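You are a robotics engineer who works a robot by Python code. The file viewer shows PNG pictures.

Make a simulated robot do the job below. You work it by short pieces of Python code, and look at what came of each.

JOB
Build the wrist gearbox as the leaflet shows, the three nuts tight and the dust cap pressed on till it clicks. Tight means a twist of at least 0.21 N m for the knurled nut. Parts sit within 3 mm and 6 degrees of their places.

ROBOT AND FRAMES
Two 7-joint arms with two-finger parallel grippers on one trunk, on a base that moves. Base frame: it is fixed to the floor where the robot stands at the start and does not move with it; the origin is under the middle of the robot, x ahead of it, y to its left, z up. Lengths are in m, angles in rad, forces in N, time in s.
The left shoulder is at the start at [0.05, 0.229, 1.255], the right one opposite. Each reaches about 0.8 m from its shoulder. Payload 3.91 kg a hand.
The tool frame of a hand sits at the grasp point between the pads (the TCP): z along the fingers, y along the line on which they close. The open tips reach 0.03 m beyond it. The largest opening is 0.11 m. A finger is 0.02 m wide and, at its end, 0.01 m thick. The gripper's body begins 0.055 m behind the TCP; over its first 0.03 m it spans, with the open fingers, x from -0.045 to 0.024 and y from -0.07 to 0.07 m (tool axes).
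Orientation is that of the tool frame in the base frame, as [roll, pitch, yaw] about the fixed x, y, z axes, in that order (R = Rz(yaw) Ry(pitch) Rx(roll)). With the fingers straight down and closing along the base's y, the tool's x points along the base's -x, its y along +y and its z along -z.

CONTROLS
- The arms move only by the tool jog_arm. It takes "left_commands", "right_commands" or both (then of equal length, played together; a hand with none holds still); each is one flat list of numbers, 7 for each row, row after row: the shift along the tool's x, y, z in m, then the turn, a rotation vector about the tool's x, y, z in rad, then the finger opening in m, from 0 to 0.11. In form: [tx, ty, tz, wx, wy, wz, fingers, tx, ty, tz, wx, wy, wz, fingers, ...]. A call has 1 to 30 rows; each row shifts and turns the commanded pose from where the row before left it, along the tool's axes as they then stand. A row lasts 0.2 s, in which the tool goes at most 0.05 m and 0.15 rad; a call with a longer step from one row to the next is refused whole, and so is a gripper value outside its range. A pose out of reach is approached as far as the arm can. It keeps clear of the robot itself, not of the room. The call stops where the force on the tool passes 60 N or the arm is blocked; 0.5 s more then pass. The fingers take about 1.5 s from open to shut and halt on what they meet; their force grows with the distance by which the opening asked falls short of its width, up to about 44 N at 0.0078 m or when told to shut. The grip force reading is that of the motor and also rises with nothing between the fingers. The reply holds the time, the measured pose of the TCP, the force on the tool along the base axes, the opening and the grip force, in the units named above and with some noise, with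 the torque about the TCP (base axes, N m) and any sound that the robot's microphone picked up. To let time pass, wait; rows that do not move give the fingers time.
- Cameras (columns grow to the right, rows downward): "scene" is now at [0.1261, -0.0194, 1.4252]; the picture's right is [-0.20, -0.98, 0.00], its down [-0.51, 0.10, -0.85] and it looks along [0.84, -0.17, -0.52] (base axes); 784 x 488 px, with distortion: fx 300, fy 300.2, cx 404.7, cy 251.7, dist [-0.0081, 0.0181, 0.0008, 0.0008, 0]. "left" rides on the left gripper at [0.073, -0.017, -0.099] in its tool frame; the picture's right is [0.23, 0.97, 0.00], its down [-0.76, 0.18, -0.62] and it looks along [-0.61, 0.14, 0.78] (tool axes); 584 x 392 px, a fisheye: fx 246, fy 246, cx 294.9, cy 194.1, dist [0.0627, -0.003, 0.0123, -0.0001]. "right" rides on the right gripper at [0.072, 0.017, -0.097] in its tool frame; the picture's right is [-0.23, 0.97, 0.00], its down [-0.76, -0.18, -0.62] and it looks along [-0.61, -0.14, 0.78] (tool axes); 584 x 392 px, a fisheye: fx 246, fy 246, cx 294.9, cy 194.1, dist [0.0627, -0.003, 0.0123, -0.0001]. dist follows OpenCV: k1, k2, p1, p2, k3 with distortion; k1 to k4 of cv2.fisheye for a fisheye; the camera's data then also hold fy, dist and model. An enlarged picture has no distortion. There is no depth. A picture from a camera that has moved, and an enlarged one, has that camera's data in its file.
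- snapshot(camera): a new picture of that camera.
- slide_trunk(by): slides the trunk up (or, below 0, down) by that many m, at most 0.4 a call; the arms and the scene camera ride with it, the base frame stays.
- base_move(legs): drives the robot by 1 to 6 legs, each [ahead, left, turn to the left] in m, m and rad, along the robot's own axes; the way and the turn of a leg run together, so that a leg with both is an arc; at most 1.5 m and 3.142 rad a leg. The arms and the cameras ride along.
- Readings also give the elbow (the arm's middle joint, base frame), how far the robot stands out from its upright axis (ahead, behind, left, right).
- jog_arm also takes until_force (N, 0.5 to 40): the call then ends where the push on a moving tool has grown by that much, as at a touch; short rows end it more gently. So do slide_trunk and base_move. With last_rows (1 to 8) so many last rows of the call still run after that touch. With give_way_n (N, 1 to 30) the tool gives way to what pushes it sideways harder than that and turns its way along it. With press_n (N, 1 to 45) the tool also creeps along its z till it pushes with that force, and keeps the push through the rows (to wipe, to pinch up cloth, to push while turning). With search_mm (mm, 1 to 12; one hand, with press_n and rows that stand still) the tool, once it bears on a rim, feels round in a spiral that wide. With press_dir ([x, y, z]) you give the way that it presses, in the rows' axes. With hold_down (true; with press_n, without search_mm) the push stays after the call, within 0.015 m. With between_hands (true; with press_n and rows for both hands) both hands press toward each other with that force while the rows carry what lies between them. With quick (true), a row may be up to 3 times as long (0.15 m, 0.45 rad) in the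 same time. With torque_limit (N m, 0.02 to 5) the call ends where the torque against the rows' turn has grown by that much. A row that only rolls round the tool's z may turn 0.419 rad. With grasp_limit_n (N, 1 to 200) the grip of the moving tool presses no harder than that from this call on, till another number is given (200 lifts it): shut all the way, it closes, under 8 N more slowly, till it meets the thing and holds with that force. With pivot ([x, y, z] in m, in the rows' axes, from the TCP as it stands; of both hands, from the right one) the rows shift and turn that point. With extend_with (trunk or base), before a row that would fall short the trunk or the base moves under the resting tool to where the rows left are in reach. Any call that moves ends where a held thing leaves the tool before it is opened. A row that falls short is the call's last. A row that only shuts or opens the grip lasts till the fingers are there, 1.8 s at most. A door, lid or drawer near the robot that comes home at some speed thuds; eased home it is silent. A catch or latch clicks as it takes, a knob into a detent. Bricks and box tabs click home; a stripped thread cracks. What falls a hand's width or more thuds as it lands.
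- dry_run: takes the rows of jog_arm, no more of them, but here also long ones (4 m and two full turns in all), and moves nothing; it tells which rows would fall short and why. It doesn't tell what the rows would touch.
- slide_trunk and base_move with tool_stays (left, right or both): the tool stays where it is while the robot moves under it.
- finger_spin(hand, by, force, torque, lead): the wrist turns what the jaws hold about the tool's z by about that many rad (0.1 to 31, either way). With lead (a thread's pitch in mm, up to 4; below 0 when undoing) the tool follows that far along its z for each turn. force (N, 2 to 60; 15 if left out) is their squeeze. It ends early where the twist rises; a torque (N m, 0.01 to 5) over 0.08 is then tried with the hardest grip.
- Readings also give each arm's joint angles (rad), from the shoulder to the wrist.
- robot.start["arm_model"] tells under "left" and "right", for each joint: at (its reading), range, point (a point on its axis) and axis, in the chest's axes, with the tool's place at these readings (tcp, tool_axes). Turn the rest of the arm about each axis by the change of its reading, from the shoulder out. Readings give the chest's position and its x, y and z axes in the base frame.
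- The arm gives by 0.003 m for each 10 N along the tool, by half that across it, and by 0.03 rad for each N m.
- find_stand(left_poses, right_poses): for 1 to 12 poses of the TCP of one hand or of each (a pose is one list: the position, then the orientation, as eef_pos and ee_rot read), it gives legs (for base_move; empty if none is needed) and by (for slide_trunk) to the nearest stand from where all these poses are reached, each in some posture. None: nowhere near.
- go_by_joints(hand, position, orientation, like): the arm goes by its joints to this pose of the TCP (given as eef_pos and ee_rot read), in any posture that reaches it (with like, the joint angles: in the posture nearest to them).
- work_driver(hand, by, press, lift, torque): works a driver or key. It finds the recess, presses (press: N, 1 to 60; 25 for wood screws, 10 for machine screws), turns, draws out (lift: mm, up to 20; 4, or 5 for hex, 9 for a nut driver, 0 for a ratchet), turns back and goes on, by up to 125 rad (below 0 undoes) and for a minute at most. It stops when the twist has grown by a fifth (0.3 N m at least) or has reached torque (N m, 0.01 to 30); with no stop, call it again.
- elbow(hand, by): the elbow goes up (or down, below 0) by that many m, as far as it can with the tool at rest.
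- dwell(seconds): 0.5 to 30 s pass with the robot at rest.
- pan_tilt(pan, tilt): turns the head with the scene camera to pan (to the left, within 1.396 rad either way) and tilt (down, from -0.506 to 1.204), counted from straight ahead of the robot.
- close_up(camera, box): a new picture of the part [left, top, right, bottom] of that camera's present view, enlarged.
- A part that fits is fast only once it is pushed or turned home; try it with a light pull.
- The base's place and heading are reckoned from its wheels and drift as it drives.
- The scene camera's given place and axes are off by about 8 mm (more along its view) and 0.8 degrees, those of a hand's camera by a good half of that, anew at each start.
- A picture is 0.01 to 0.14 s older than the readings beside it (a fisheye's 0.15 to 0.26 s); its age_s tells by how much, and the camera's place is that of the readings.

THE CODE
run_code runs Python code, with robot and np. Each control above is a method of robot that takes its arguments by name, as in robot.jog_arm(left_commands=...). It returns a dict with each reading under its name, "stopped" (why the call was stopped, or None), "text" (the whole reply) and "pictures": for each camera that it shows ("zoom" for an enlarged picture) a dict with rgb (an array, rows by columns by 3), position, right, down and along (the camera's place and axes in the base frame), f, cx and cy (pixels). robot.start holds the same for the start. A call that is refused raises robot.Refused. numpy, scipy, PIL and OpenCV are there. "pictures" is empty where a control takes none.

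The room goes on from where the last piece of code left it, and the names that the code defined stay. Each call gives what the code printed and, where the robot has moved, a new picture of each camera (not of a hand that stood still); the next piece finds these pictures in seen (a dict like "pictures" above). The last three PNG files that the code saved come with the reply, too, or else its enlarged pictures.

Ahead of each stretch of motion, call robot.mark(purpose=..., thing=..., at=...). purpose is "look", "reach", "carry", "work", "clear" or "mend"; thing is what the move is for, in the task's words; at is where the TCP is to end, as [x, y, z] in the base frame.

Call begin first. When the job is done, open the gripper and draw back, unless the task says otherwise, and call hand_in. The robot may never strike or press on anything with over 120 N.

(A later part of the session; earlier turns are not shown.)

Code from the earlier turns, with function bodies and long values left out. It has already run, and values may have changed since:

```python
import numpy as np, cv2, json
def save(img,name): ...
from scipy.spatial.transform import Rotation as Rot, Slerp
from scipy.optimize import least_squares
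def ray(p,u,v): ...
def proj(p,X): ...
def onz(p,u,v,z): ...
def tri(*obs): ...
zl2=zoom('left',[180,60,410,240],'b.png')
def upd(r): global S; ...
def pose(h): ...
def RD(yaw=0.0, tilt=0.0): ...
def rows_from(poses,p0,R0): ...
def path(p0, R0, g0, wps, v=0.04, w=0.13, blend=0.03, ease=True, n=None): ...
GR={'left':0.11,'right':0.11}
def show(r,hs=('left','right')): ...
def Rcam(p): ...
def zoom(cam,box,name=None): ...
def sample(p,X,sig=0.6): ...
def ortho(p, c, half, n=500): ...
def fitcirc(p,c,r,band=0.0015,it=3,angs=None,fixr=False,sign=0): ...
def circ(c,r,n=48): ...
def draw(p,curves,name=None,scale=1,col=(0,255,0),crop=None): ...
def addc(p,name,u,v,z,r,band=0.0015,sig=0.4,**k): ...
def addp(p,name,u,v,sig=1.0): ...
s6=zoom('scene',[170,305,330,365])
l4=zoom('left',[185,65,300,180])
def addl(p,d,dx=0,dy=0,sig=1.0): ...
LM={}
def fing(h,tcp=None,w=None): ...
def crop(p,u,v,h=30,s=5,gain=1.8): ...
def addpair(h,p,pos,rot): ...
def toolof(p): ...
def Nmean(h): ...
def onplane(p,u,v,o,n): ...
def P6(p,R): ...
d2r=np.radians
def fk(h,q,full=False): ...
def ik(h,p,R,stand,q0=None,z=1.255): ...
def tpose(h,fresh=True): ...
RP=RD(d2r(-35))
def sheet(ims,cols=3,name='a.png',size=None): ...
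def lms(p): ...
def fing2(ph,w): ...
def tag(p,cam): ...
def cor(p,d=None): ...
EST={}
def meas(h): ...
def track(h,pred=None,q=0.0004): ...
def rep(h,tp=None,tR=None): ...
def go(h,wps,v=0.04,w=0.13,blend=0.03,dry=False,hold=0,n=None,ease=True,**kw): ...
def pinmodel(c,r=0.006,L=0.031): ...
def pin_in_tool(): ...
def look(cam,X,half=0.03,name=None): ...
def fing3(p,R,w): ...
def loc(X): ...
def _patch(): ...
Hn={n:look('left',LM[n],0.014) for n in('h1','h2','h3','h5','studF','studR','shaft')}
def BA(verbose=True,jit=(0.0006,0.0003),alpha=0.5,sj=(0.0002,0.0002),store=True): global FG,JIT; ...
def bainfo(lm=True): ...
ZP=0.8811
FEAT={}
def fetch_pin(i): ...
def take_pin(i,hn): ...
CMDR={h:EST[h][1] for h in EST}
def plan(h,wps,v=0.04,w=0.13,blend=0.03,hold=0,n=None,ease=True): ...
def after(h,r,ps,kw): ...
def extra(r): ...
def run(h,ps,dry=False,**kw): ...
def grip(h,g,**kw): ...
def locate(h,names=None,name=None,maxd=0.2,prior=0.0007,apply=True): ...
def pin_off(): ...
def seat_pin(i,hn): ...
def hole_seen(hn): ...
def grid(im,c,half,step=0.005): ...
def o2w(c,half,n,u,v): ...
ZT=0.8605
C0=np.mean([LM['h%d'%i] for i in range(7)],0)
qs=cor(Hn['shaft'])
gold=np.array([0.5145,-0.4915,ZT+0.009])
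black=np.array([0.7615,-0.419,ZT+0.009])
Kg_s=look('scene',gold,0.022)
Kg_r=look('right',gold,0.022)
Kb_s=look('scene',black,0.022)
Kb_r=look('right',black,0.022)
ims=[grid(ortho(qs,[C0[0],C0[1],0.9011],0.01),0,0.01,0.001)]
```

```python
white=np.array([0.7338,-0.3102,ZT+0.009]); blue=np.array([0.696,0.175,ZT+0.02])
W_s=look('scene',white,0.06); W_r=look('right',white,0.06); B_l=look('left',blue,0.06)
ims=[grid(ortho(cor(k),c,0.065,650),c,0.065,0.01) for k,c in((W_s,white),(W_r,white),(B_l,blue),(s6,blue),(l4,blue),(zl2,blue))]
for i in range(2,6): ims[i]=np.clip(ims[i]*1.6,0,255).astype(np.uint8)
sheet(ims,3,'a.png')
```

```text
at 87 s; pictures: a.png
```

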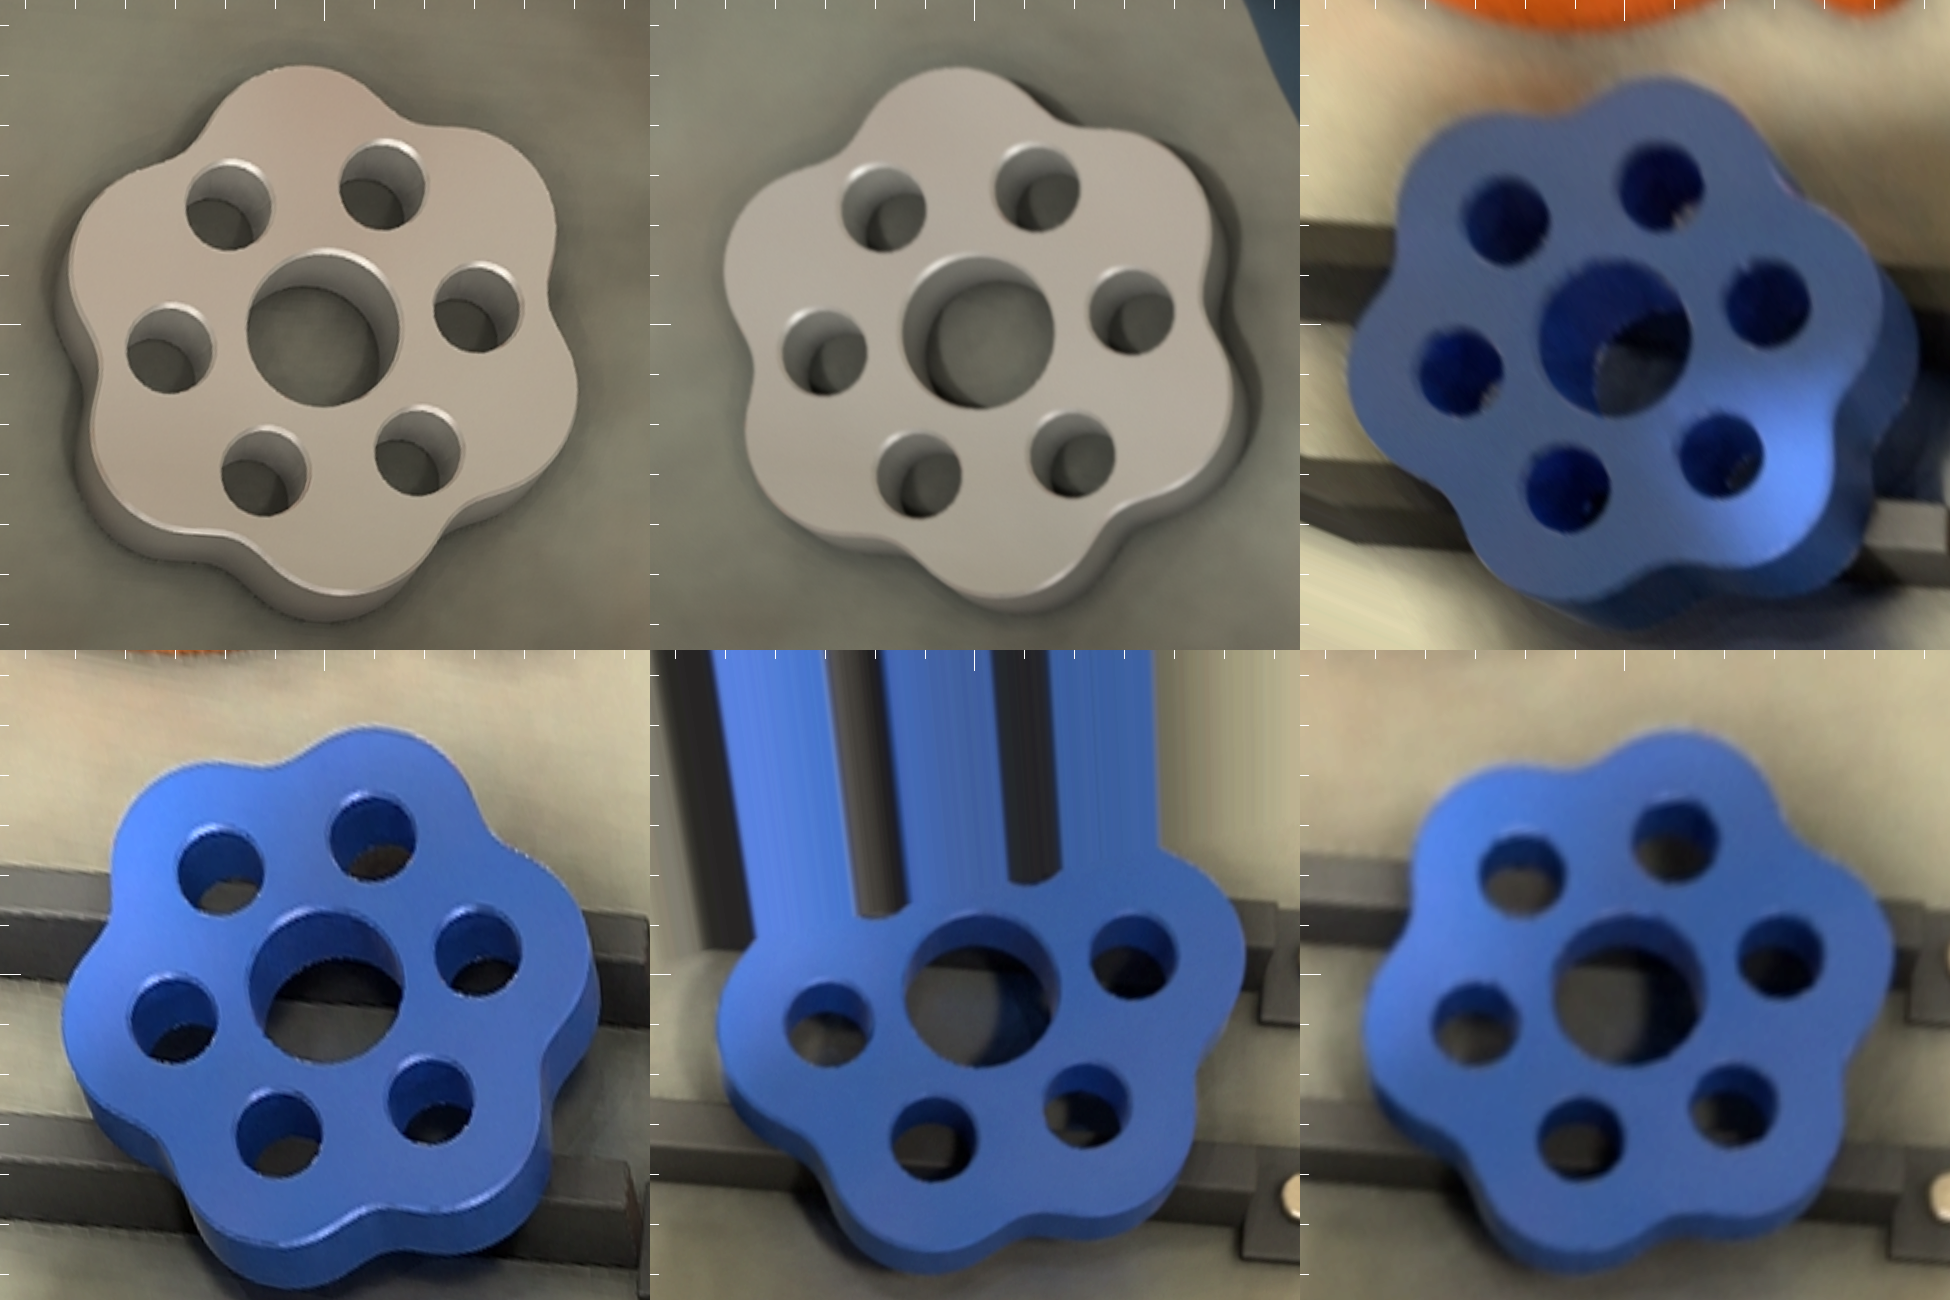

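```python
def fitdisc(q,c,phi,RH=0.031,rh=0.0086,use=range(6),band=0.0018,verbose=True):
    c=np.array(c,float); pts=[];ks=[]
    for k in use:
        a=phi+k*np.pi/3; x,rr,e,E=fitcirc(q,c+RH*np.array([np.cos(a),np.sin(a),0]),rh,band=band,it=4)
        if e<0.0002 and abs(rr-rh)<0.0008: pts.append(x[:2]); ks.append(k); last=rr
    pts=np.array(pts); ks=np.array(ks)
    s=least_squares(lambda x:(x[:2]+x[3]*np.stack([np.cos(x[2]+ks*np.pi/3),np.sin(x[2]+ks*np.pi/3)],1)-pts).ravel()*1000,[c[0],c[1],phi,RH])
    cc=np.array([*s.x[:2],c[2]])
    if verbose: print('  disc',cc,'phi',round(np.degrees(s.x[2]),2),'RH',round(s.x[3]*1000,2),'rh',round(last*1000,2),'n',len(ks),'res',np.abs(s.fun).max().round(2))
    return cc,s.x[2],s.x[3]
a1=fitdisc(cor(W_s),o2w(white,.065,650,325,329),d2r(-22.5)); a2=fitdisc(cor(W_r),o2w(white,.065,650,328,331),d2r(-22.5))
WC,e=tri((cor(W_s),*proj(cor(W_s),a1[0])[0]),(cor(W_r),*proj(cor(W_r),a2[0])[0])); print(WC,e)
b1=fitdisc(cor(B_l),o2w(blue,.065,650,315,338),d2r(-17.5)); b2=fitdisc(cor(s6),o2w(blue,.065,650,326,336),d2r(-17.5)); b3=fitdisc(cor(zl2),o2w(blue,.065,650,328,340),d2r(-17.5))
BC,e=tri(*[(cor(k),*proj(cor(k),b[0])[0]) for k,b in((B_l,b1),(s6,b2),(zl2,b3))]); print(BC,e)
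q=cor(W_r); cw,pw,_=fitdisc(q,[*WC[:2],0.870],a2[1]); print(fitcirc(q,cw,0.0153)[:3])
# outline on the far side
th=np.radians(np.arange(-60,110,1.0)); rs=np.linspace(0.042,0.057,151); U=np.stack([np.cos(th),np.sin(th),0*th],1)
I=sample(q,cw+U[:,None]*rs[None,:,None]).sum(2); rr=rs[np.argmin(np.gradient(I,axis=1),1)]
ph=th-pw; A=np.stack([np.ones_like(ph)]+[np.cos(6*k*ph) for k in(1,2,3,4)],1); co=np.linalg.lstsq(A,rr,rcond=None)[0]; print(co*1000,np.abs(A@co-rr).max())
def prof(a): return co[0]+sum(co[k]*np.cos(6*k*a) for k in(1,2,3,4))   # a=0 at a valley
print(prof(np.radians(np.arange(0,31,5)))*1000)
```

```text
disc [ 0.7327 -0.3098  0.8695] phi -22.41 RH 31.02 rh 8.54 n 6 res 0.03
  disc [ 0.7322 -0.3109  0.8695] phi -22.43 RH 31.03 rh 8.48 n 6 res 0.02
[ 0.733  -0.3102  0.8686] [0.0003 0.0003]
  disc [0.6934 0.1773 0.8805] phi -17.25 RH 31.89 rh 8.41 n 3 res 0.39
  disc [0.6934 0.1749 0.8805] phi -17.56 RH 31.12 rh 8.54 n 6 res 0.04
  disc [0.6928 0.1743 0.8805] phi -17.51 RH 31.33 rh 8.51 n 3 res 0.14
[0.6912 0.1744 0.8827] [0.0001 0.0003 0.0002]
  disc [ 0.7319 -0.3111  0.87  ] phi -22.43 RH 30.98 rh 8.47 n 6 res 0.02
(array([ 0.7319, -0.3111,  0.87  ]), np.float64(0.015211237905135618), 4.2212673566952887e-05)
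[49.9359 -3.9547 -0.5516 -0.0591  0.0161] 0.00030221693259336463
[45.3865 46.2272 48.2855 50.5036 52.1219 53.077  53.4142]
at 87 s; pictures: none, as the robot has not moved
```

```python
def dirv(a): return np.array([np.cos(d2r(a)),np.sin(d2r(a)),0.])
p,R=EST['left']
robot.mark(purpose='clear',thing='pin 7',at=list(p)); grip('left',0.022)
BC=np.array([0.692,0.1745,0.8825]); RB=RD(d2r(-17.5)); tb=BC+dirv(-17.5)*0.0155; tb[2]=0.985
robot.mark(purpose='reach',thing='blue disc',at=list(tb))
p,R=EST['left']
go('left',[([p[0],p[1],0.995],RP,0.022),([*(0.6*p[:2]+0.4*tb[:2]),0.997],RD(d2r(-28)),0.04),(tb,RB,0.11)],v=0.035)
q=cor(Kg_r); gc,rr,e,_=fitcirc(q,o2w(gold,.02,500,230,268)+[0,0,0.0005],0.015,band=0.001); print(gc,rr,e)
track('right'); CMDR['right']=EST['right'][1]
RG=RD(d2r(-75)); tg=np.array([gc[0],gc[1],0.915])
go('right',[(tg+[0,0,0.06],RG,0.055),(tg,RG,0.046)],dry=True)
robot.mark(purpose='reach',thing='gold cam',at=list(tg))
go('right',[(tg+[0,0,0.06],RG,0.055),(tg,RG,0.046)],hold=2,blend=0.04)
K1=look('right',gc,0.022); save(grid(ortho(cor(K1),gc,0.02),gc,0.02),'a.png')
```

```text
left t=87.8 est [ 0.6088 -0.034   0.9255] rot [ -0.11  -0.19 -35.24] F [1.1, -0.2, 0.7] T [0.0, 0.01, -0.01] w 0.0218 gf 0.0
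    cam-aim [-1.6  1.3  0.4] read-aim [-0.   0.9  0.5] rot mrad [-2.8 -2.5 -4.2] q [ 1.2   0.5  -1.65  1.97  1.16 -1.46  0.97]
left t=90.5 est [0.7062 0.1698 0.9853] rot [ -0.37   0.01 -17.69] F [0.3, 0.5, -0.2] T [0.02, -0.01, -0.05] w 0.1093 gf 0.1
    cam-aim [-2.1 -0.2  0.9] read-aim [-0.2 -0.   0.2] rot mrad [-6.4  1.2 -3.3] q [ 1.28  1.04 -1.48  1.88  1.39 -1.46  0.62]
[ 0.5129 -0.4898  0.87  ] 0.01429077463265698 1.8134110741863108e-05
13 rows every row is in reach
right t=94.4 est [ 0.5122 -0.4886  0.9149] rot [ -0.18   0.12 -75.06] F [-0.6, 0.1, -0.2] T [-0.02, 0.0, 0.03] w 0.0458 gf 0.1
    cam-aim [-1.1  2.  -0.4] read-aim [-1.   1.9  0.2] rot mrad [-1.1  3.3 -1. ] q [ 1.01  1.57 -1.59  2.13 -1.9   1.1  -1.27]
at 94 s; pictures: scene, right, left, a.png
```

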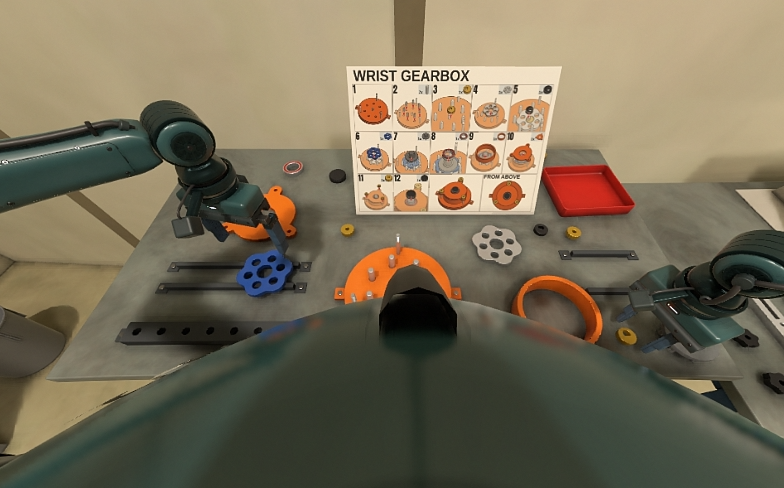

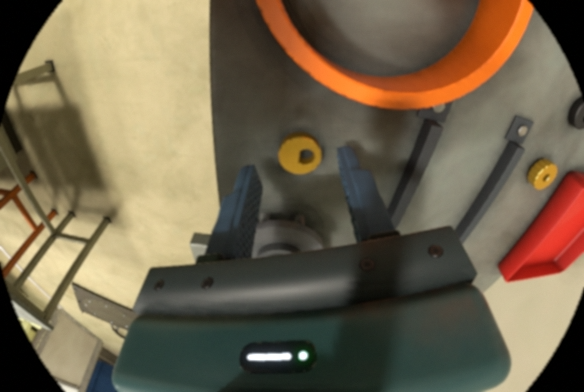

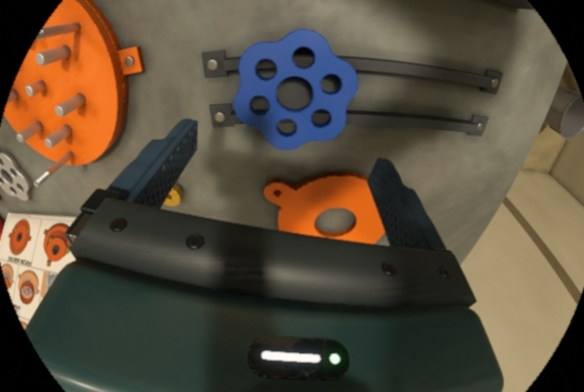

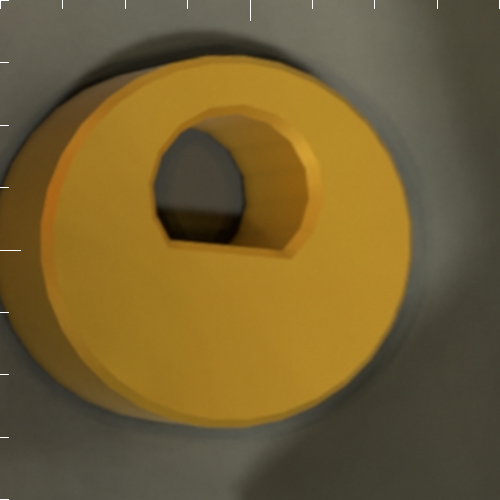

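```python
def fitline(q,c,ang,dist,half,band=0.0005,sign=0,it=3):
    # edge with outward normal at angle ang (deg), dist from c
    for _ in range(it):
        n=dirv(ang); t=dirv(ang+90); s=np.linspace(-half,half,25); ds=np.linspace(-band,band,41)
        X=np.array(c)+s[:,None,None]*t+(dist+ds)[None,:,None]*n
        G=np.gradient(sample(q,X),axis=1); g=np.linalg.norm(G,axis=2) if sign==0 else np.maximum(sign*G.sum(2),0)
        k=g.argmax(1); w=np.clip(g-0.6*g.max(1,keepdims=True),0,None)*(np.abs(np.arange(41)[None]-k[:,None])<=6); d=(w*ds).sum(1)/np.maximum(w.sum(1),1e-9)
        r=least_squares(lambda x:(x[0]+x[1]*s-d)*1000,[0,0],loss='cauchy',f_scale=0.03,x_scale=[1e-3,0.1]); dist+=r.x[0]; ang-=np.degrees(r.x[1])
    return ang,dist,np.median(np.abs(r.fun))
def dshape(c,ang,r,fl):
    a=np.degrees(np.arccos(fl/r)); t=np.radians(np.linspace(ang+a,ang+360-a,40)); P=np.array(c)+np.stack([r*np.cos(t),r*np.sin(t),0*t],1); return np.vstack([P,P[:1]])
def cammodel(c,ang):  # c: centre of the top face; ang: flat normal; hole lies ECC away
    hc=np.array(c)+dirv(ang)*ECC
    return [circ(np.array(c)-[0,0,0.0007],0.015),dshape(hc-[0,0,0.0006],ang,0.00625,0.00425),dshape(hc,ang,0.00685,0.00485)]
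q=cor(K1); g2,rr,e,_=fitcirc(q,gc+[0.00056,0.00184,-0.0002],0.01495,band=0.0004); print(g2,rr,e)
for d in (0.0002,0.0008): print(fitline(q,g2,175,d,0.0035,band=0.0003))
q=cor(Kg_r); g3,rr,e,_=fitcirc(q,gc+[0,0,-0.0002],0.01495,band=0.0004); print(g3,rr,e)
for d in (0.0002,0.0008): print(fitline(q,g3,175,d,0.0035,band=0.0003))
q=cor(Hn['shaft']); sc,rr,e,_=fitcirc(q,[C0[0],C0[1],0.9001],0.00595,band=0.0005,angs=np.radians(np.linspace(-20,120,40))); print('shaft',sc,rr,e)
for d in (0.003,0.004): print(fitline(q,sc,-94.4,d,0.003,band=0.0003))
ECC=-0.004
sheet([draw(cor(K1),cammodel(g2+[0,0,0.0007],175)),draw(q,[dshape([C0[0],C0[1],0.9001],-94.4,0.006,0.004),dshape([C0[0],C0[1],ZP],-94.4,0.006,0.004)])],2)
H=np.array([LM['h%d'%i] for i in range(7)]); print(np.linalg.norm(H-C0,axis=1),np.degrees(np.arctan2(*(H-C0)[:,1::-1].T))+np.arange(7)*360/7-5*360/7)
```

```text
[ 0.5136 -0.488   0.8698] 0.014918721668463763 3.4963183145523755e-05
(np.float64(174.4843811443659), np.float64(0.00026044174170649015), np.float64(0.00865469707986743))
(np.float64(174.6959861801728), np.float64(0.0009286437858284487), np.float64(0.013679132615998858))
[ 0.5134 -0.49    0.8698] 0.014721315499638236 7.187850989298205e-05
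(np.float64(174.9057886447709), np.float64(4.380449086616962e-05), np.float64(0.009122628156401892))
(np.float64(174.7861600272854), np.float64(0.0007218009837714672), np.float64(0.009859104184941434))
shaft [ 0.6305 -0.0871  0.9001] 0.005898558686214357 2.4590402827756944e-05
(np.float64(-94.63120371577901), np.float64(0.0031531046517170053), np.float64(0.021317268747032634))
(np.float64(-94.47916688354213), np.float64(0.004012253879564846), np.float64(0.0025305347552244894))
[0.056  0.056  0.0561 0.056  0.056  0.0561 0.0561] [-94.5399 -94.5371 -94.4845 -94.4909 -94.5567 -94.4643 -94.5254]
at 94 s; pictures: a.png
```

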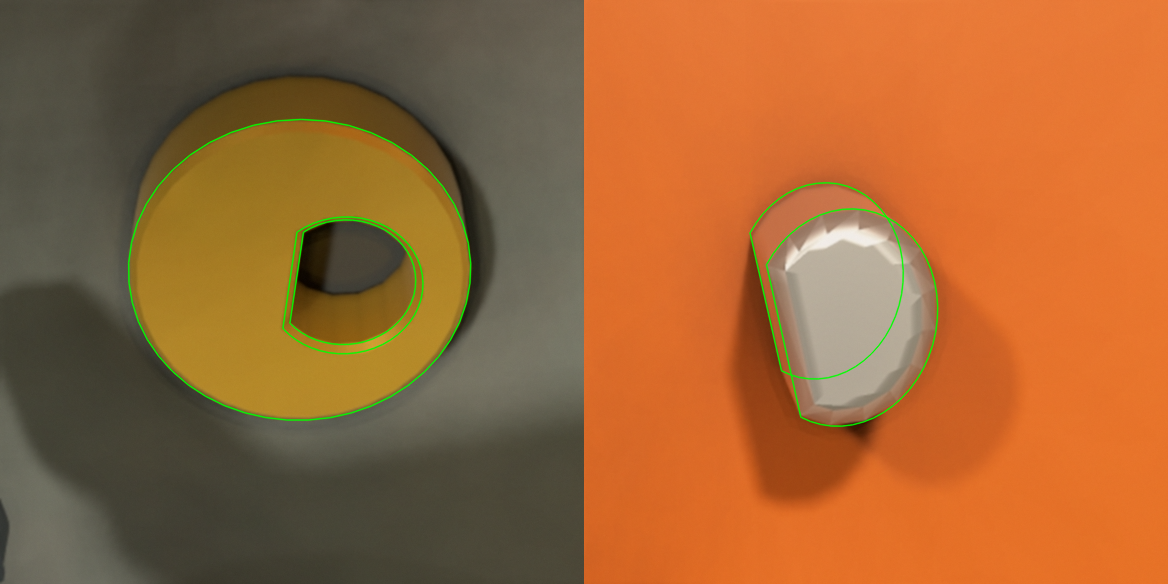

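```python
AS=-94.5
t=np.array([g2[0],g2[1],0.892]); robot.mark(purpose='reach',thing='gold cam',at=list(t))
go('right',[(t,RG,0.042)],v=0.015); grip('right',0.024)
def cam_in_hand(h,ang_tool,name='a.png',zt=0.0215,ecc=-0.004):
    p,R=EST[h]; c=p+R.apply([0,0,zt+0.0007]); v=look(h,c,0.02); q=cor(v)
    yaw=np.degrees((R*RD().inv()).as_rotvec()[2])
    an=np.radians(np.r_[yaw+np.linspace(-45,45,24),yaw+180+np.linspace(-45,45,24)])
    best=None
    for o in(-0.001,0,0.001):
        x=fitcirc(q,c+R.apply([o,0,0]),0.01495,band=0.0008,angs=an,it=4)
        if best is None or x[2]<best[2]: best=x
    c,rr,e,_=best
    a,d,e2=fitline(q,c+[0,0,0.0001],yaw+ang_tool,ecc+0.00425,0.0035,band=0.0004)
    print('  cam in tool',np.round(R.inv().apply(c-p)*1000,2),'r',round(rr*1000,2),round(e*1000,3),'flat',round(a,2),'rel',round(a-yaw,2),round(d*1000,2),round(e2,3))
    global ECC; ECC=ecc
    save(draw(q,cammodel(c+[0,0,0.0007],a)+[dshape([C0[0],C0[1],0.9001],AS,0.006,0.004)]),name)
    return c,a,yaw
c,a,yaw=cam_in_hand('right',174.7+75)
```

```text
right t=95.5 est [ 0.5138 -0.4882  0.8922] rot [ -0.26   0.09 -75.01] F [0.4, 0.3, 0.4] T [0.01, 0.01, 0.01] w 0.0428 gf 0.1
    cam-aim [ 0.7 -0.6  1.3] read-aim [ 0.3 -0.1 -0.1] rot mrad [-2.5  3.7 -0.1] q [ 0.98  1.53 -1.61  2.09 -1.94  1.05 -1.25]
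right t=96.6 est [ 0.5139 -0.4882  0.8923] rot [ -0.29   0.11 -75.02] F [-0.1, 0.1, 0.3] T [-0.01, 0.03, -0.04] w 0.0287 gf 26.0
    cam-aim [ 0.5 -0.5  1. ] read-aim [ 0.1  0.1 -0.4] rot mrad [-2.6  4.3 -0.4] q [ 0.98  1.53 -1.61  2.09 -1.94  1.05 -1.25]
  cam in tool [ 0.77 -0.01 22.2 ] r 14.83 0.02 flat 174.59 rel 249.61 0.3 0.005
at 97 s; pictures: scene, right, a.png
```

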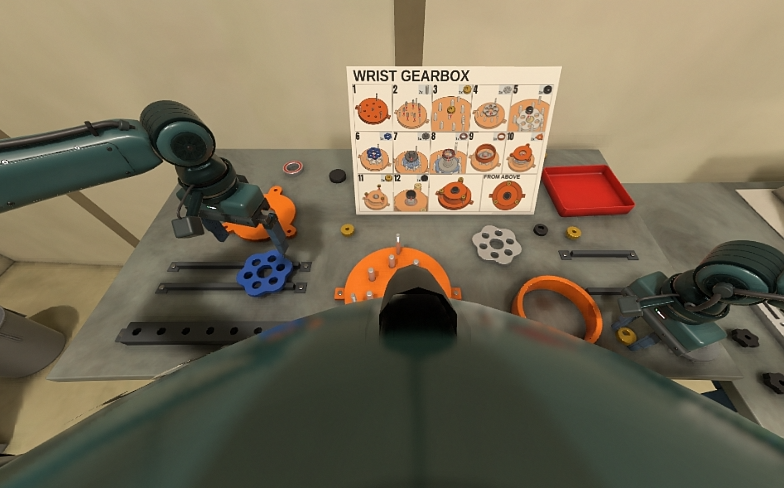

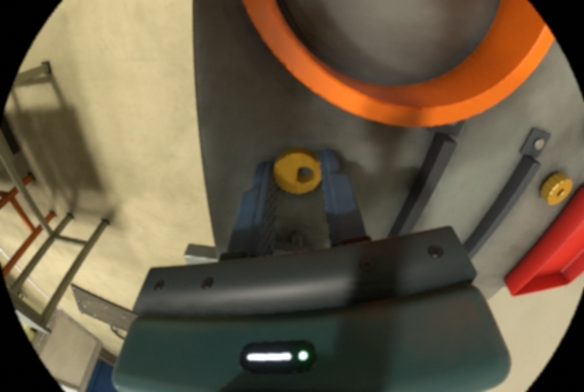

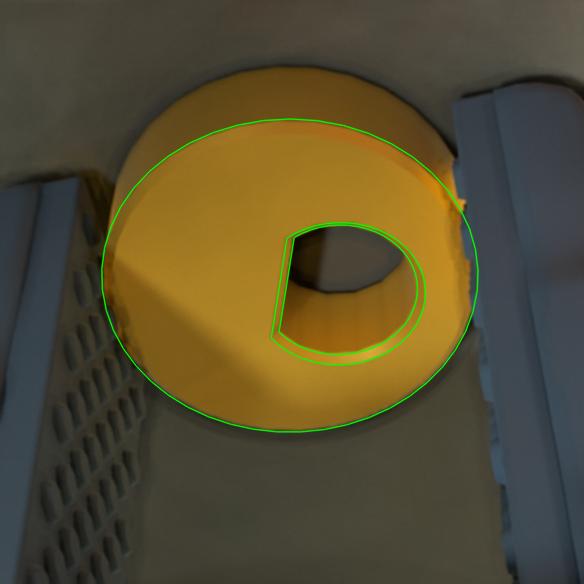

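```python
for i in range(7):
    LM['q%d'%i]=np.array([*LM['h%d'%i][:2],0.9128]); FEAT['q%d'%i]=(0.0049,0.0009,0)
p,R=EST['right']; Rt=RD(d2r(AS-249.61+360)); off=np.array([0.0004,0,0])
cc=C0+dirv(AS)*0.004; t=cc-Rt.apply(off); t[2]=0.9365
wp=[([p[0],p[1],0.99],RG,None),([t[0],t[1],0.99],Rt,None),(t,Rt,None)]
go('right',wp,dry=True)
robot.mark(purpose='carry',thing='gold cam',at=list(t))
go('right',wp,blend=0.04,hold=2)
locate('right',name='b.png')
c,a,yaw=cam_in_hand('right',249.6,zt=0.0221)
track('left',EST['left'][0],0); locate('left',maxd=0.3)
V=look('left',c,0.02); save(draw(cor(V),cammodel(c+[0,0,0.0007],a)+[circ(c-[0,0,0.0086],0.015),dshape([C0[0],C0[1],0.9001],AS,0.006,0.004)]),'c.png')
print('hole-shaft',(c-dirv(a)*0.004-C0)*1000)
```

```text
18 rows every row is in reach
right t=100.7 est [ 0.631  -0.0909  0.9367] rot [ 0.4   0.05 16.  ] F [-0.3, 0.0, -0.8] T [-0.02, -0.01, 0.01] w 0.0287 gf 26.3
    cam-aim [-0.8 -0.6 -0. ] read-aim [2.2 1.  0.9] rot mrad [6.7 1.9 2. ] q [ 1.24  0.26 -1.64  1.74 -1.91  1.47 -1.99]
  locate right shift mm [-0.16  0.25  0.3 ] studL[-0.2  0.3] studR[-0.2 -0.1] q0[0.  0.5] q1[0.3 0.5] q2[-0.2  0.2] q3[-0.1  0.2] q5[ 0.3 -0.1] q6[-0.1  0.5]
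  cam in tool [ 0.4  -0.11 22.8 ] r 14.91 0.048 flat 265.68 rel 249.68 0.31 0.006
  locate left shift mm [ 0.11  0.27 -0.58] studF[-0.1  1.9] q1[0.4 0.8] q2[-0.4  1.1] q3[-0.3  1.4] q4[0.2 1.3]
hole-shaft [ 0.1632  0.3977 33.756 ]
at 101 s; pictures: scene, right, b.png, a.png, c.png
```

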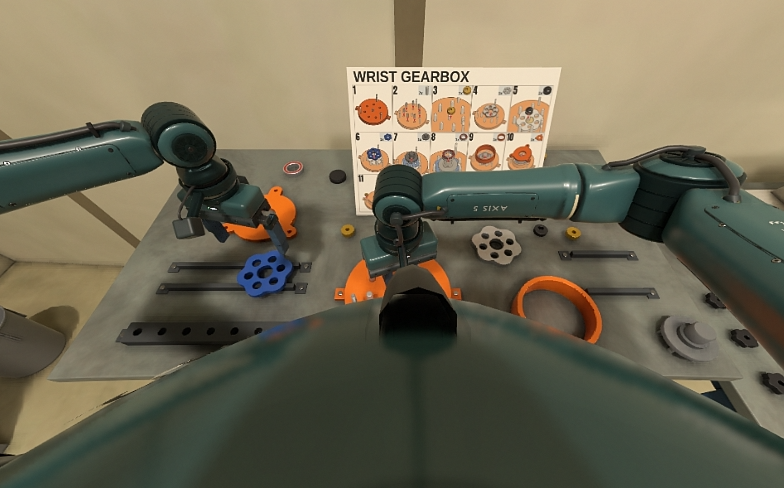

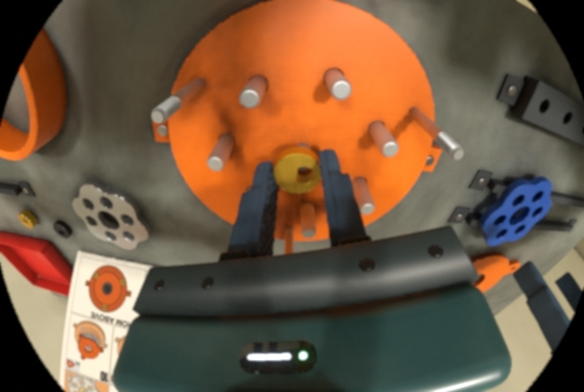

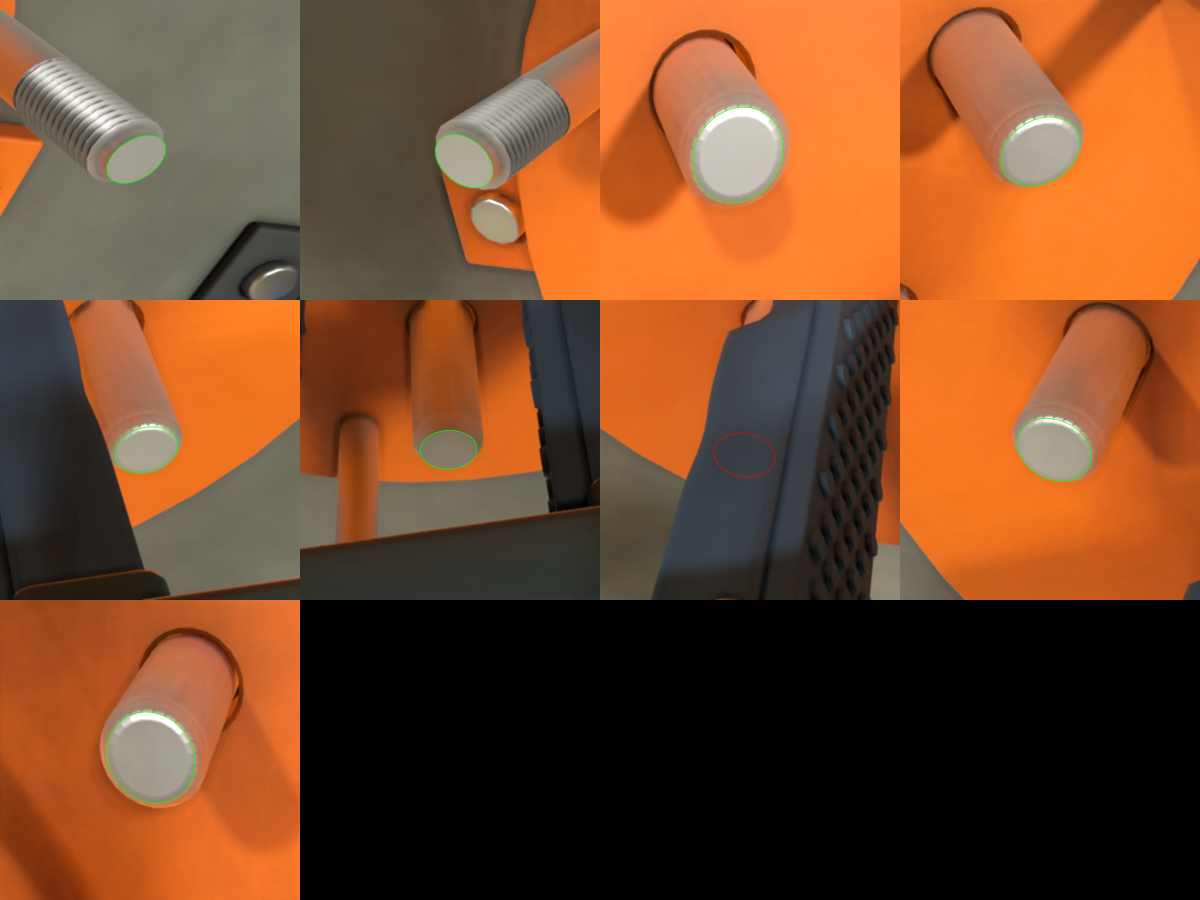

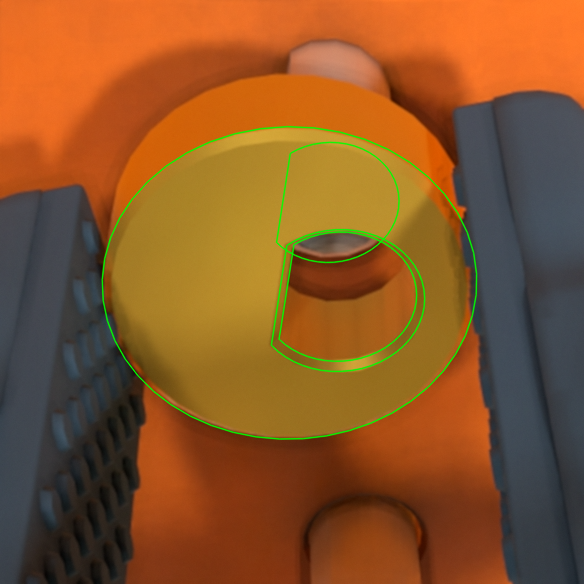

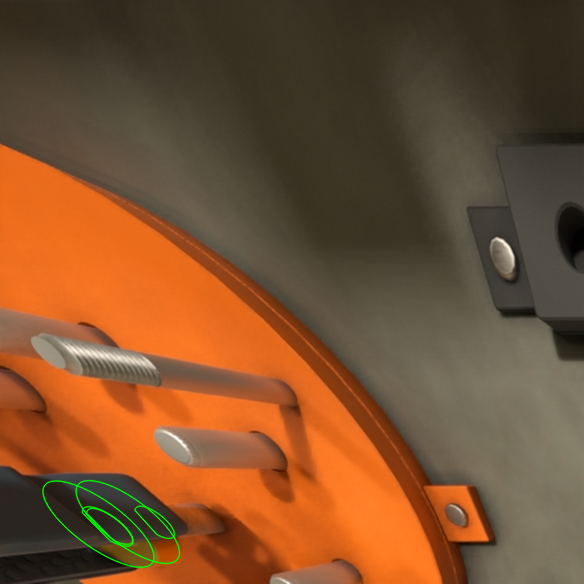

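```python
def press_down(h,xy,zs,R=None,force=12,**kw):
    R=CMDR[h] if R is None else R
    return run(h,[(np.array([xy[0],xy[1],z]),R,GR[h]) for z in zs],until_force=force,**kw)
p,R=EST['right']; xy=p-(c-dirv(a)*0.004-C0)
robot.mark(purpose='work',thing='gold cam onto the shaft',at=[xy[0],xy[1],0.913])
press_down('right',xy,[0.935,0.932,0.929,0.925,0.920,0.916,0.913,0.911,0.909,0.907,0.905])
locate('right'); print(EST['right'][0]); c,a,yaw=cam_in_hand('right',249.6,zt=0.0221); print(c)
```

```text
>> stopped in row 11 (right hand): the force on the tool changed by as much as was asked; the commanded pose now lies on the row's line, as far along as the tool got | 
right t=103.4 est [ 0.6306 -0.0911  0.9141] rot [ 0.23 -0.12 15.84] F [-0.3, 0.3, 0.5] T [0.01, -0.02, 0.01] w 0.0287 gf 26.0
    cam-aim [-0.8 -0.2  9.1] read-aim [0.7 0.  9.1] rot mrad [ 4.3 -1.5 -0.9] q [ 1.21  0.25 -1.67  1.7  -1.94  1.43 -2.  ]
  locate right shift mm [-0.06  0.41 -0.87] studL[-1.  -1.1] studR[-0.5  0.9] q0[-0.2  0.3] q1[-0.4 -0.1] q2[-1.6 -0.3] q5[-0.2  0.4] q6[-0.4  1. ]
[ 0.6305 -0.0907  0.9132]
  cam in tool [ 0.27 -0.14 22.8 ] r 14.93 0.023 flat 265.84 rel 250.0 0.31 0.015
[ 0.6303 -0.0908  0.8904]
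at 103 s; pictures: scene, right, a.png
```

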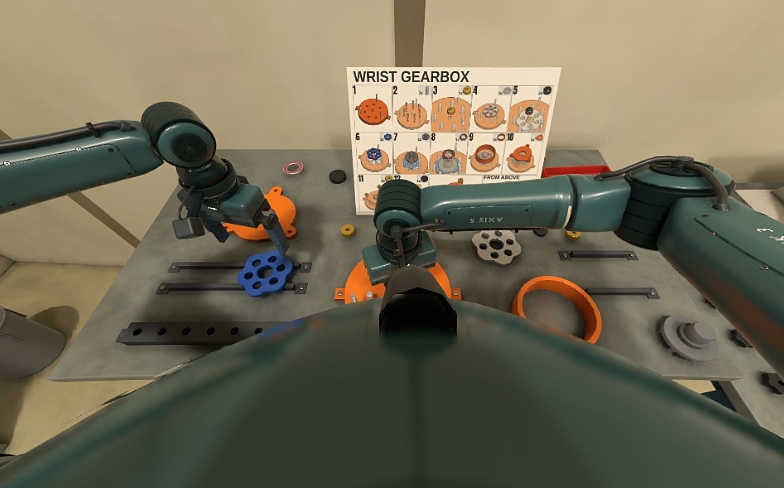

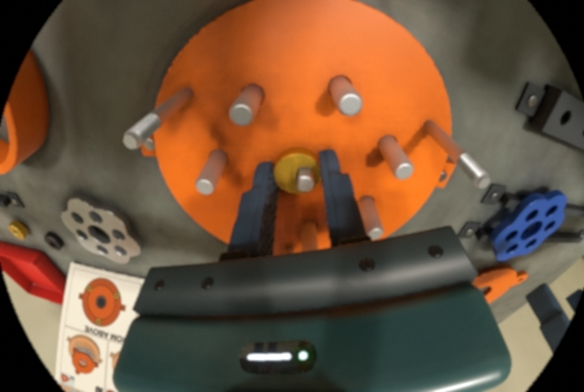

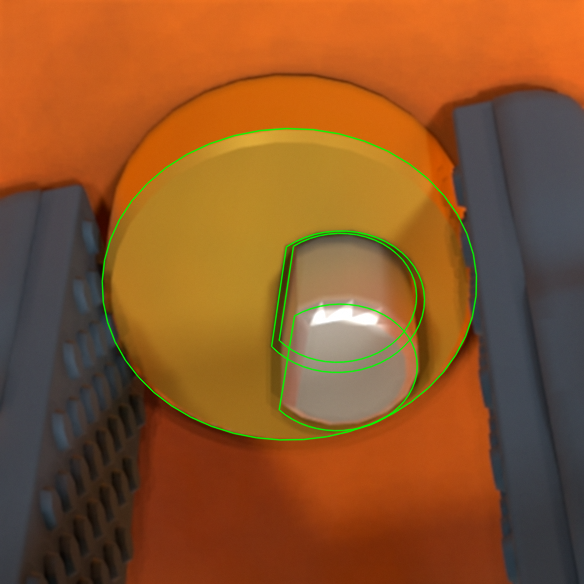

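```python
p,R=EST['right']; robot.mark(purpose='clear',thing='gold cam',at=list(p)); grip('right',0.04)
WC=np.array([0.7325,-0.3105,0.870]); RW=RD(d2r(-52.43)); tw=WC+dirv(127.57)*0.0155; tw[2]=0.915
robot.mark(purpose='reach',thing='white disc',at=list(tw)); p,R=EST['right']
go('right',[([p[0],p[1],0.992],None,0.04),([tw[0],tw[1],0.985],RW,0.11),(tw,RW,0.11)],blend=0.035,hold=2)
W1=look('right',WC,0.06); q=cor(W1); cw,pw,rh_=fitdisc(q,WC,d2r(-22.43))
def discmodel(c,phi,lobe=False):
    t=np.linspace(0,2*np.pi,181); r=prof(t-phi+(np.pi/6 if lobe else 0))+0.0002
    return [np.array(c)+np.stack([r*np.cos(t),r*np.sin(t),0*t],1),circ(c,0.01525)]+[circ(np.array(c)+0.031*dirv(np.degrees(phi)+60*k),0.0085) for k in range(6)]
save(draw(q,discmodel(cw,pw)),'a.png')
```

```text
right t=103.9 est [ 0.6305 -0.0908  0.9134] rot [ 0.23 -0.08 15.82] F [0.3, -1.4, -0.8] T [0.0, 0.03, 0.01] w 0.0398 gf 0.1
    cam-aim [-0.6 -0.5  0.8] read-aim [ 0.8 -0.4  0.8] rot mrad [ 4.1 -0.8 -1.3] q [ 1.21  0.25 -1.67  1.7  -1.94  1.43 -2.  ]
right t=107.4 est [ 0.7237 -0.2977  0.9147] rot [  0.25   0.27 -52.29] F [-0.3, 0.1, 0.9] T [0.0, 0.02, 0.0] w 0.1077 gf 0.0
    cam-aim [ 0.9  1.1 -1.4] read-aim [2.1 1.1 0. ] rot mrad [5.7 2.3 2.5] q [ 1.18  0.68 -1.5   1.55 -1.87  1.39 -1.42]
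  disc [ 0.7332 -0.3081  0.87  ] phi -22.62 RH 30.88 rh 8.35 n 6 res 0.44
at 107 s; pictures: scene, right, a.png
```

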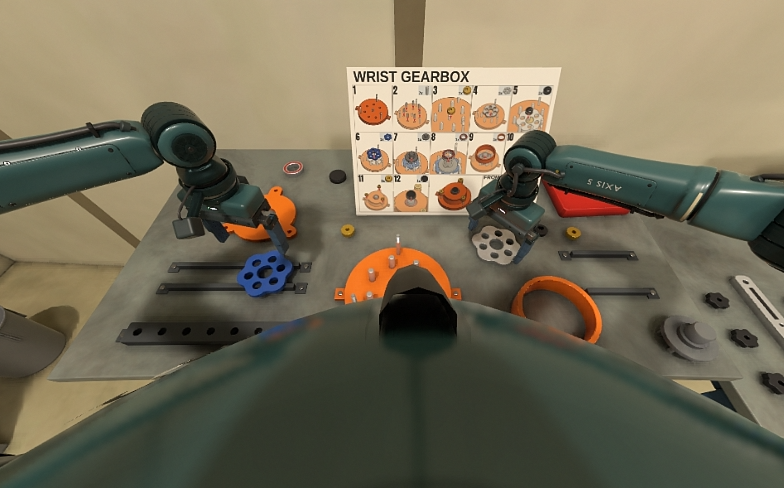

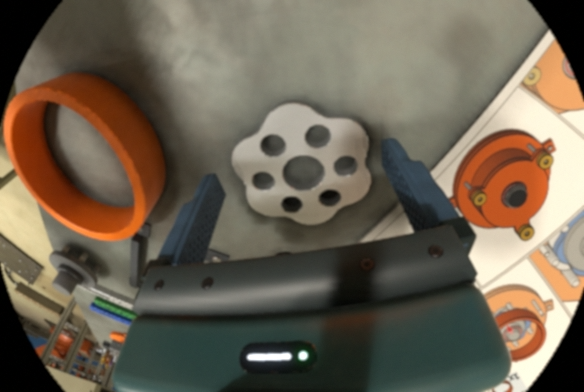

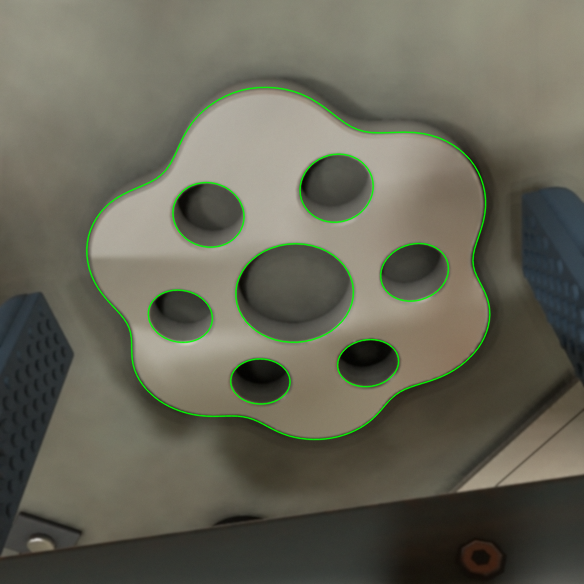

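```python
def fitshape(q,P,N,c,yaw,bands=(0.0015,0.001,0.0006,0.0005),fitz=True,fityaw=True,tilt=False,R0=None,sign=0,verbose=True,mask=None):
    # P,N: model edge points and in-plane normals in the part frame
    x=np.r_[np.array(c,float),yaw,0,0]; R0=Rot.identity() if R0 is None else R0
    free=[0,1]+([2] if fitz else [])+([3] if fityaw else [])+([4,5] if tilt else [])
    def RR(x): return Rot.from_rotvec([x[4],x[5],0])*R0*Rot.from_euler('z',x[3])
    H_,W_=q['rgb'].shape[:2]
    for b in bands:
        R=RR(x); Pw=R.apply(P)+x[:3]; Nw=R.apply(N); ds=np.linspace(-b,b,41)
        G=np.gradient(sample(q,Pw[:,None]+ds[None,:,None]*Nw[:,None]),axis=1); g=np.linalg.norm(G,axis=2) if sign==0 else np.maximum(sign*G.sum(2),0)
        k=g.argmax(1); w=np.clip(g-0.6*g.max(1,keepdims=True),0,None)*(np.abs(np.arange(41)[None]-k[:,None])<=6); d=(w*ds).sum(1)/np.maximum(w.sum(1),1e-9)
        E=proj(q,Pw+Nw*d[:,None]); Tn=proj(q,Pw+np.cross(R.apply([0,0,1]),Nw)*1e-4)-proj(q,Pw); Tn/=np.linalg.norm(Tn,axis=1)[:,None]; nn=np.stack([-Tn[:,1],Tn[:,0]],1)
        sc=np.abs(((proj(q,Pw+Nw*1e-3)-proj(q,Pw))*nn).sum(1))
        ok=(E[:,0]>2)&(E[:,0]<W_-3)&(E[:,1]>2)&(E[:,1]<H_-3)&(g.max(1)>np.median(g.max(1))*0.3)
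        if mask is not None: ok&=mask(Pw)
        def f(y):
            z=x.copy(); z[free]=y; return (((proj(q,RR(z).apply(P)+z[:3])-E)*nn).sum(1)/sc)[ok]
        s=least_squares(f,x[free],loss='cauchy',f_scale=b*120,x_scale=[1e-3 if i<3 else 0.02 for i in free]); x[free]=s.x
    if verbose: print('  shape',x[:3],'yaw',round(np.degrees(x[3]),2),'tilt',np.round(np.degrees(x[4:]),2),'med',np.median(np.abs(s.fun)).round(3),'inl',(np.abs(s.fun)<0.15).mean().round(2))
    return (x[:3],x[3],x[4:]) if tilt else (x[:3],x[3])
def ring_pts(c,r,n=40,a0=0,a1=360):
    t=np.radians(np.linspace(a0,a1,n,endpoint=False)); N=np.stack([np.cos(t),np.sin(t),0*t],1); return np.array(c)+r*N,N
def cat(l): return np.vstack([a for a,b in l]),np.vstack([b for a,b in l])
DP,DNn=cat([ring_pts([0,0,0],0.0152,60)]+[ring_pts(0.031*dirv(60*k),0.00848,32) for k in range(6)])
cw,pw=fitshape(q,DP,DNn,cw,pw)
p,R=EST['right']; yaw=np.degrees(pw)+60-90; RW=RD(d2r(yaw)); tw=cw+dirv(yaw+180)*0.0155; tw[2]=cw[2]+0.0006+0.0216
print(tw,yaw)
robot.mark(purpose='reach',thing='white disc',at=list(tw))
go('right',[(tw,RW,0.11)],v=0.015); grip('right',0.09)
def disc_in_hand(h,rel,phi_rel,lobe=False,name='a.png',extra=[],fitz=True):
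    p,R=EST[h]; c=p+R.apply(rel); q=cor(look(h,c,0.058)); yaw=(R*RD().inv()).as_rotvec()[2]
    c,ph,tl=fitshape(q,DP,DNn,c,yaw+phi_rel,tilt=True,fitz=fitz); rel=R.inv().apply(c-p)
    print('  in tool',np.round(rel*1000,2),'phi rel',round(np.degrees(ph-yaw),2))
    save(draw(q,discmodel(c,ph,lobe)+extra),name); return c,ph,rel,ph-yaw
cw,pw,relW,phW=disc_in_hand('right',[-0.0155,0,0.0222],d2r(30))
```

```text
shape [ 0.7334 -0.3087  0.8688] yaw -22.52 tilt [0. 0.] med 0.062 inl 0.87
[ 0.724  -0.2964  0.891 ] -52.52380384226814
right t=108.7 est [ 0.7239 -0.2966  0.8913] rot [  0.23   0.24 -52.25] F [0.0, 0.0, 0.2] T [0.01, -0.01, 0.01] w 0.1077 gf 0.0
    cam-aim [-0. -1.  1.] read-aim [-0.8 -0.2  0.5] rot mrad [5.3 1.8 4.7] q [ 1.14  0.66 -1.52  1.51 -1.89  1.34 -1.42]
right t=109.2 est [ 0.7238 -0.2967  0.8913] rot [  0.23   0.22 -52.26] F [1.4, 0.5, 0.4] T [-0.12, 0.12, -0.02] w 0.0976 gf 34.9
    cam-aim [ 0.  -1.   0.6] read-aim [-0.8 -0.2  0.1] rot mrad [5.1 1.6 4.6] q [ 1.14  0.66 -1.52  1.52 -1.89  1.34 -1.42]
  shape [ 0.7334 -0.3091  0.8694] yaw -22.43 tilt [ 0.04 -0.16] med 0.072 inl 0.8
  in tool [-15.81  -0.07  21.86] phi rel 29.83
at 109 s; pictures: scene, right, a.png
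```

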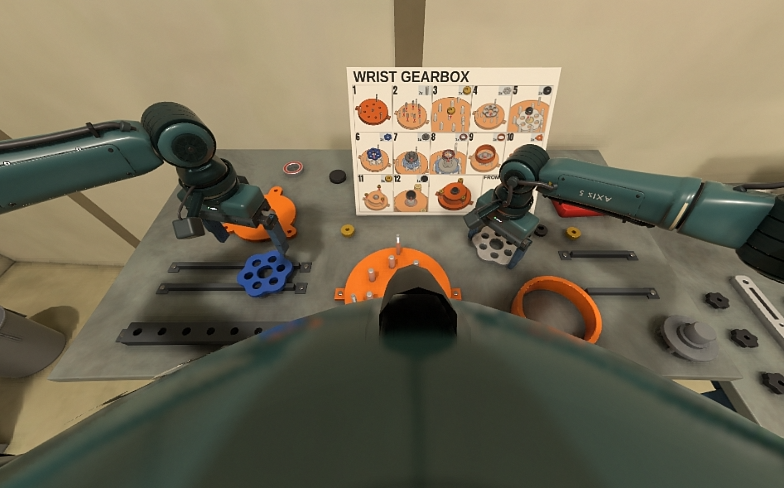

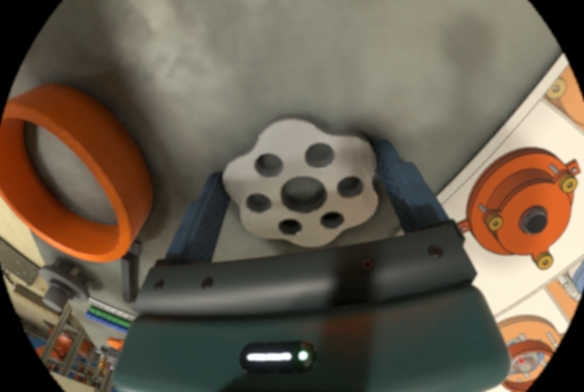

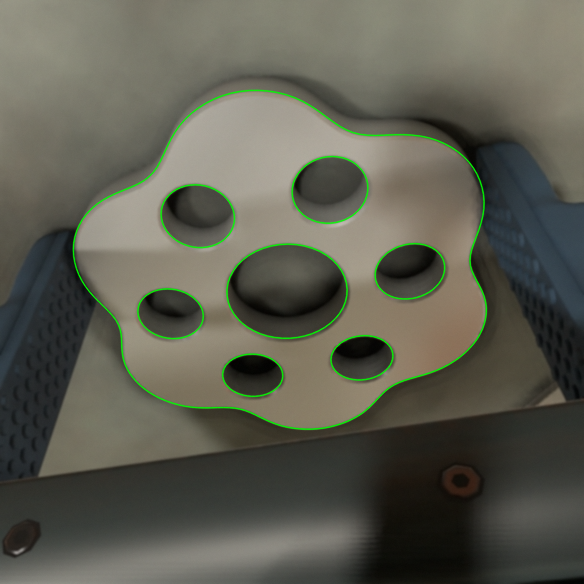

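```python
def pinsmodel(): return [circ(LM['q%d'%i]-[0,0,0.001],0.006) for i in range(7)]
CG=C0+dirv(AS)*0.004
p,R=EST['right']; Rt=RD(d2r(AS+60)-phW); t=CG-Rt.apply([relW[0],relW[1],0]); t[2]=0.9475
robot.mark(purpose='carry',thing='white disc',at=list(t))
go('right',[([p[0],p[1],0.995],None,None),([t[0],t[1],0.995],Rt,None),(t,Rt,None)],v=0.03,blend=0.035,hold=2)
locate('right',name='b.png')
cw,pw,relW,phW=disc_in_hand('right',relW,phW,extra=pinsmodel()+[circ([*CG[:2],0.8904],0.015)]); print((cw-CG)*1000,np.degrees(pw)-(AS+60))
```

```text
right t=112.9 est [ 0.6234 -0.077   0.9477] rot [  0.07   0.27 -64.16] F [-0.2, 0.3, -4.5] T [0.08, 0.0, -0.01] w 0.0973 gf 43.6
    cam-aim [-0.2  0.3  0.8] read-aim [-0.  -1.3  0.2] rot mrad [3.3 3.2 3. ] q [ 1.19  0.22 -1.56  1.75 -1.95  1.56 -0.57]
  locate right shift mm [-0.43 -0.51 -0.34] studL[-0.7 -0.5] q0[-0.5 -0.4] q1[ 0.4 -0.1] q2[-0.9 -0.6] q3[-0.8 -0.4]
  shape [ 0.6297 -0.0917  0.9255] yaw -34.38 tilt [0.07 0.16] med 0.056 inl 0.83
  in tool [-15.76  -0.08  21.85] phi rel 29.78
[-0.5373 -0.617  45.0213] 0.11723143475533249
at 113 s; pictures: scene, right, b.png, a.png
```

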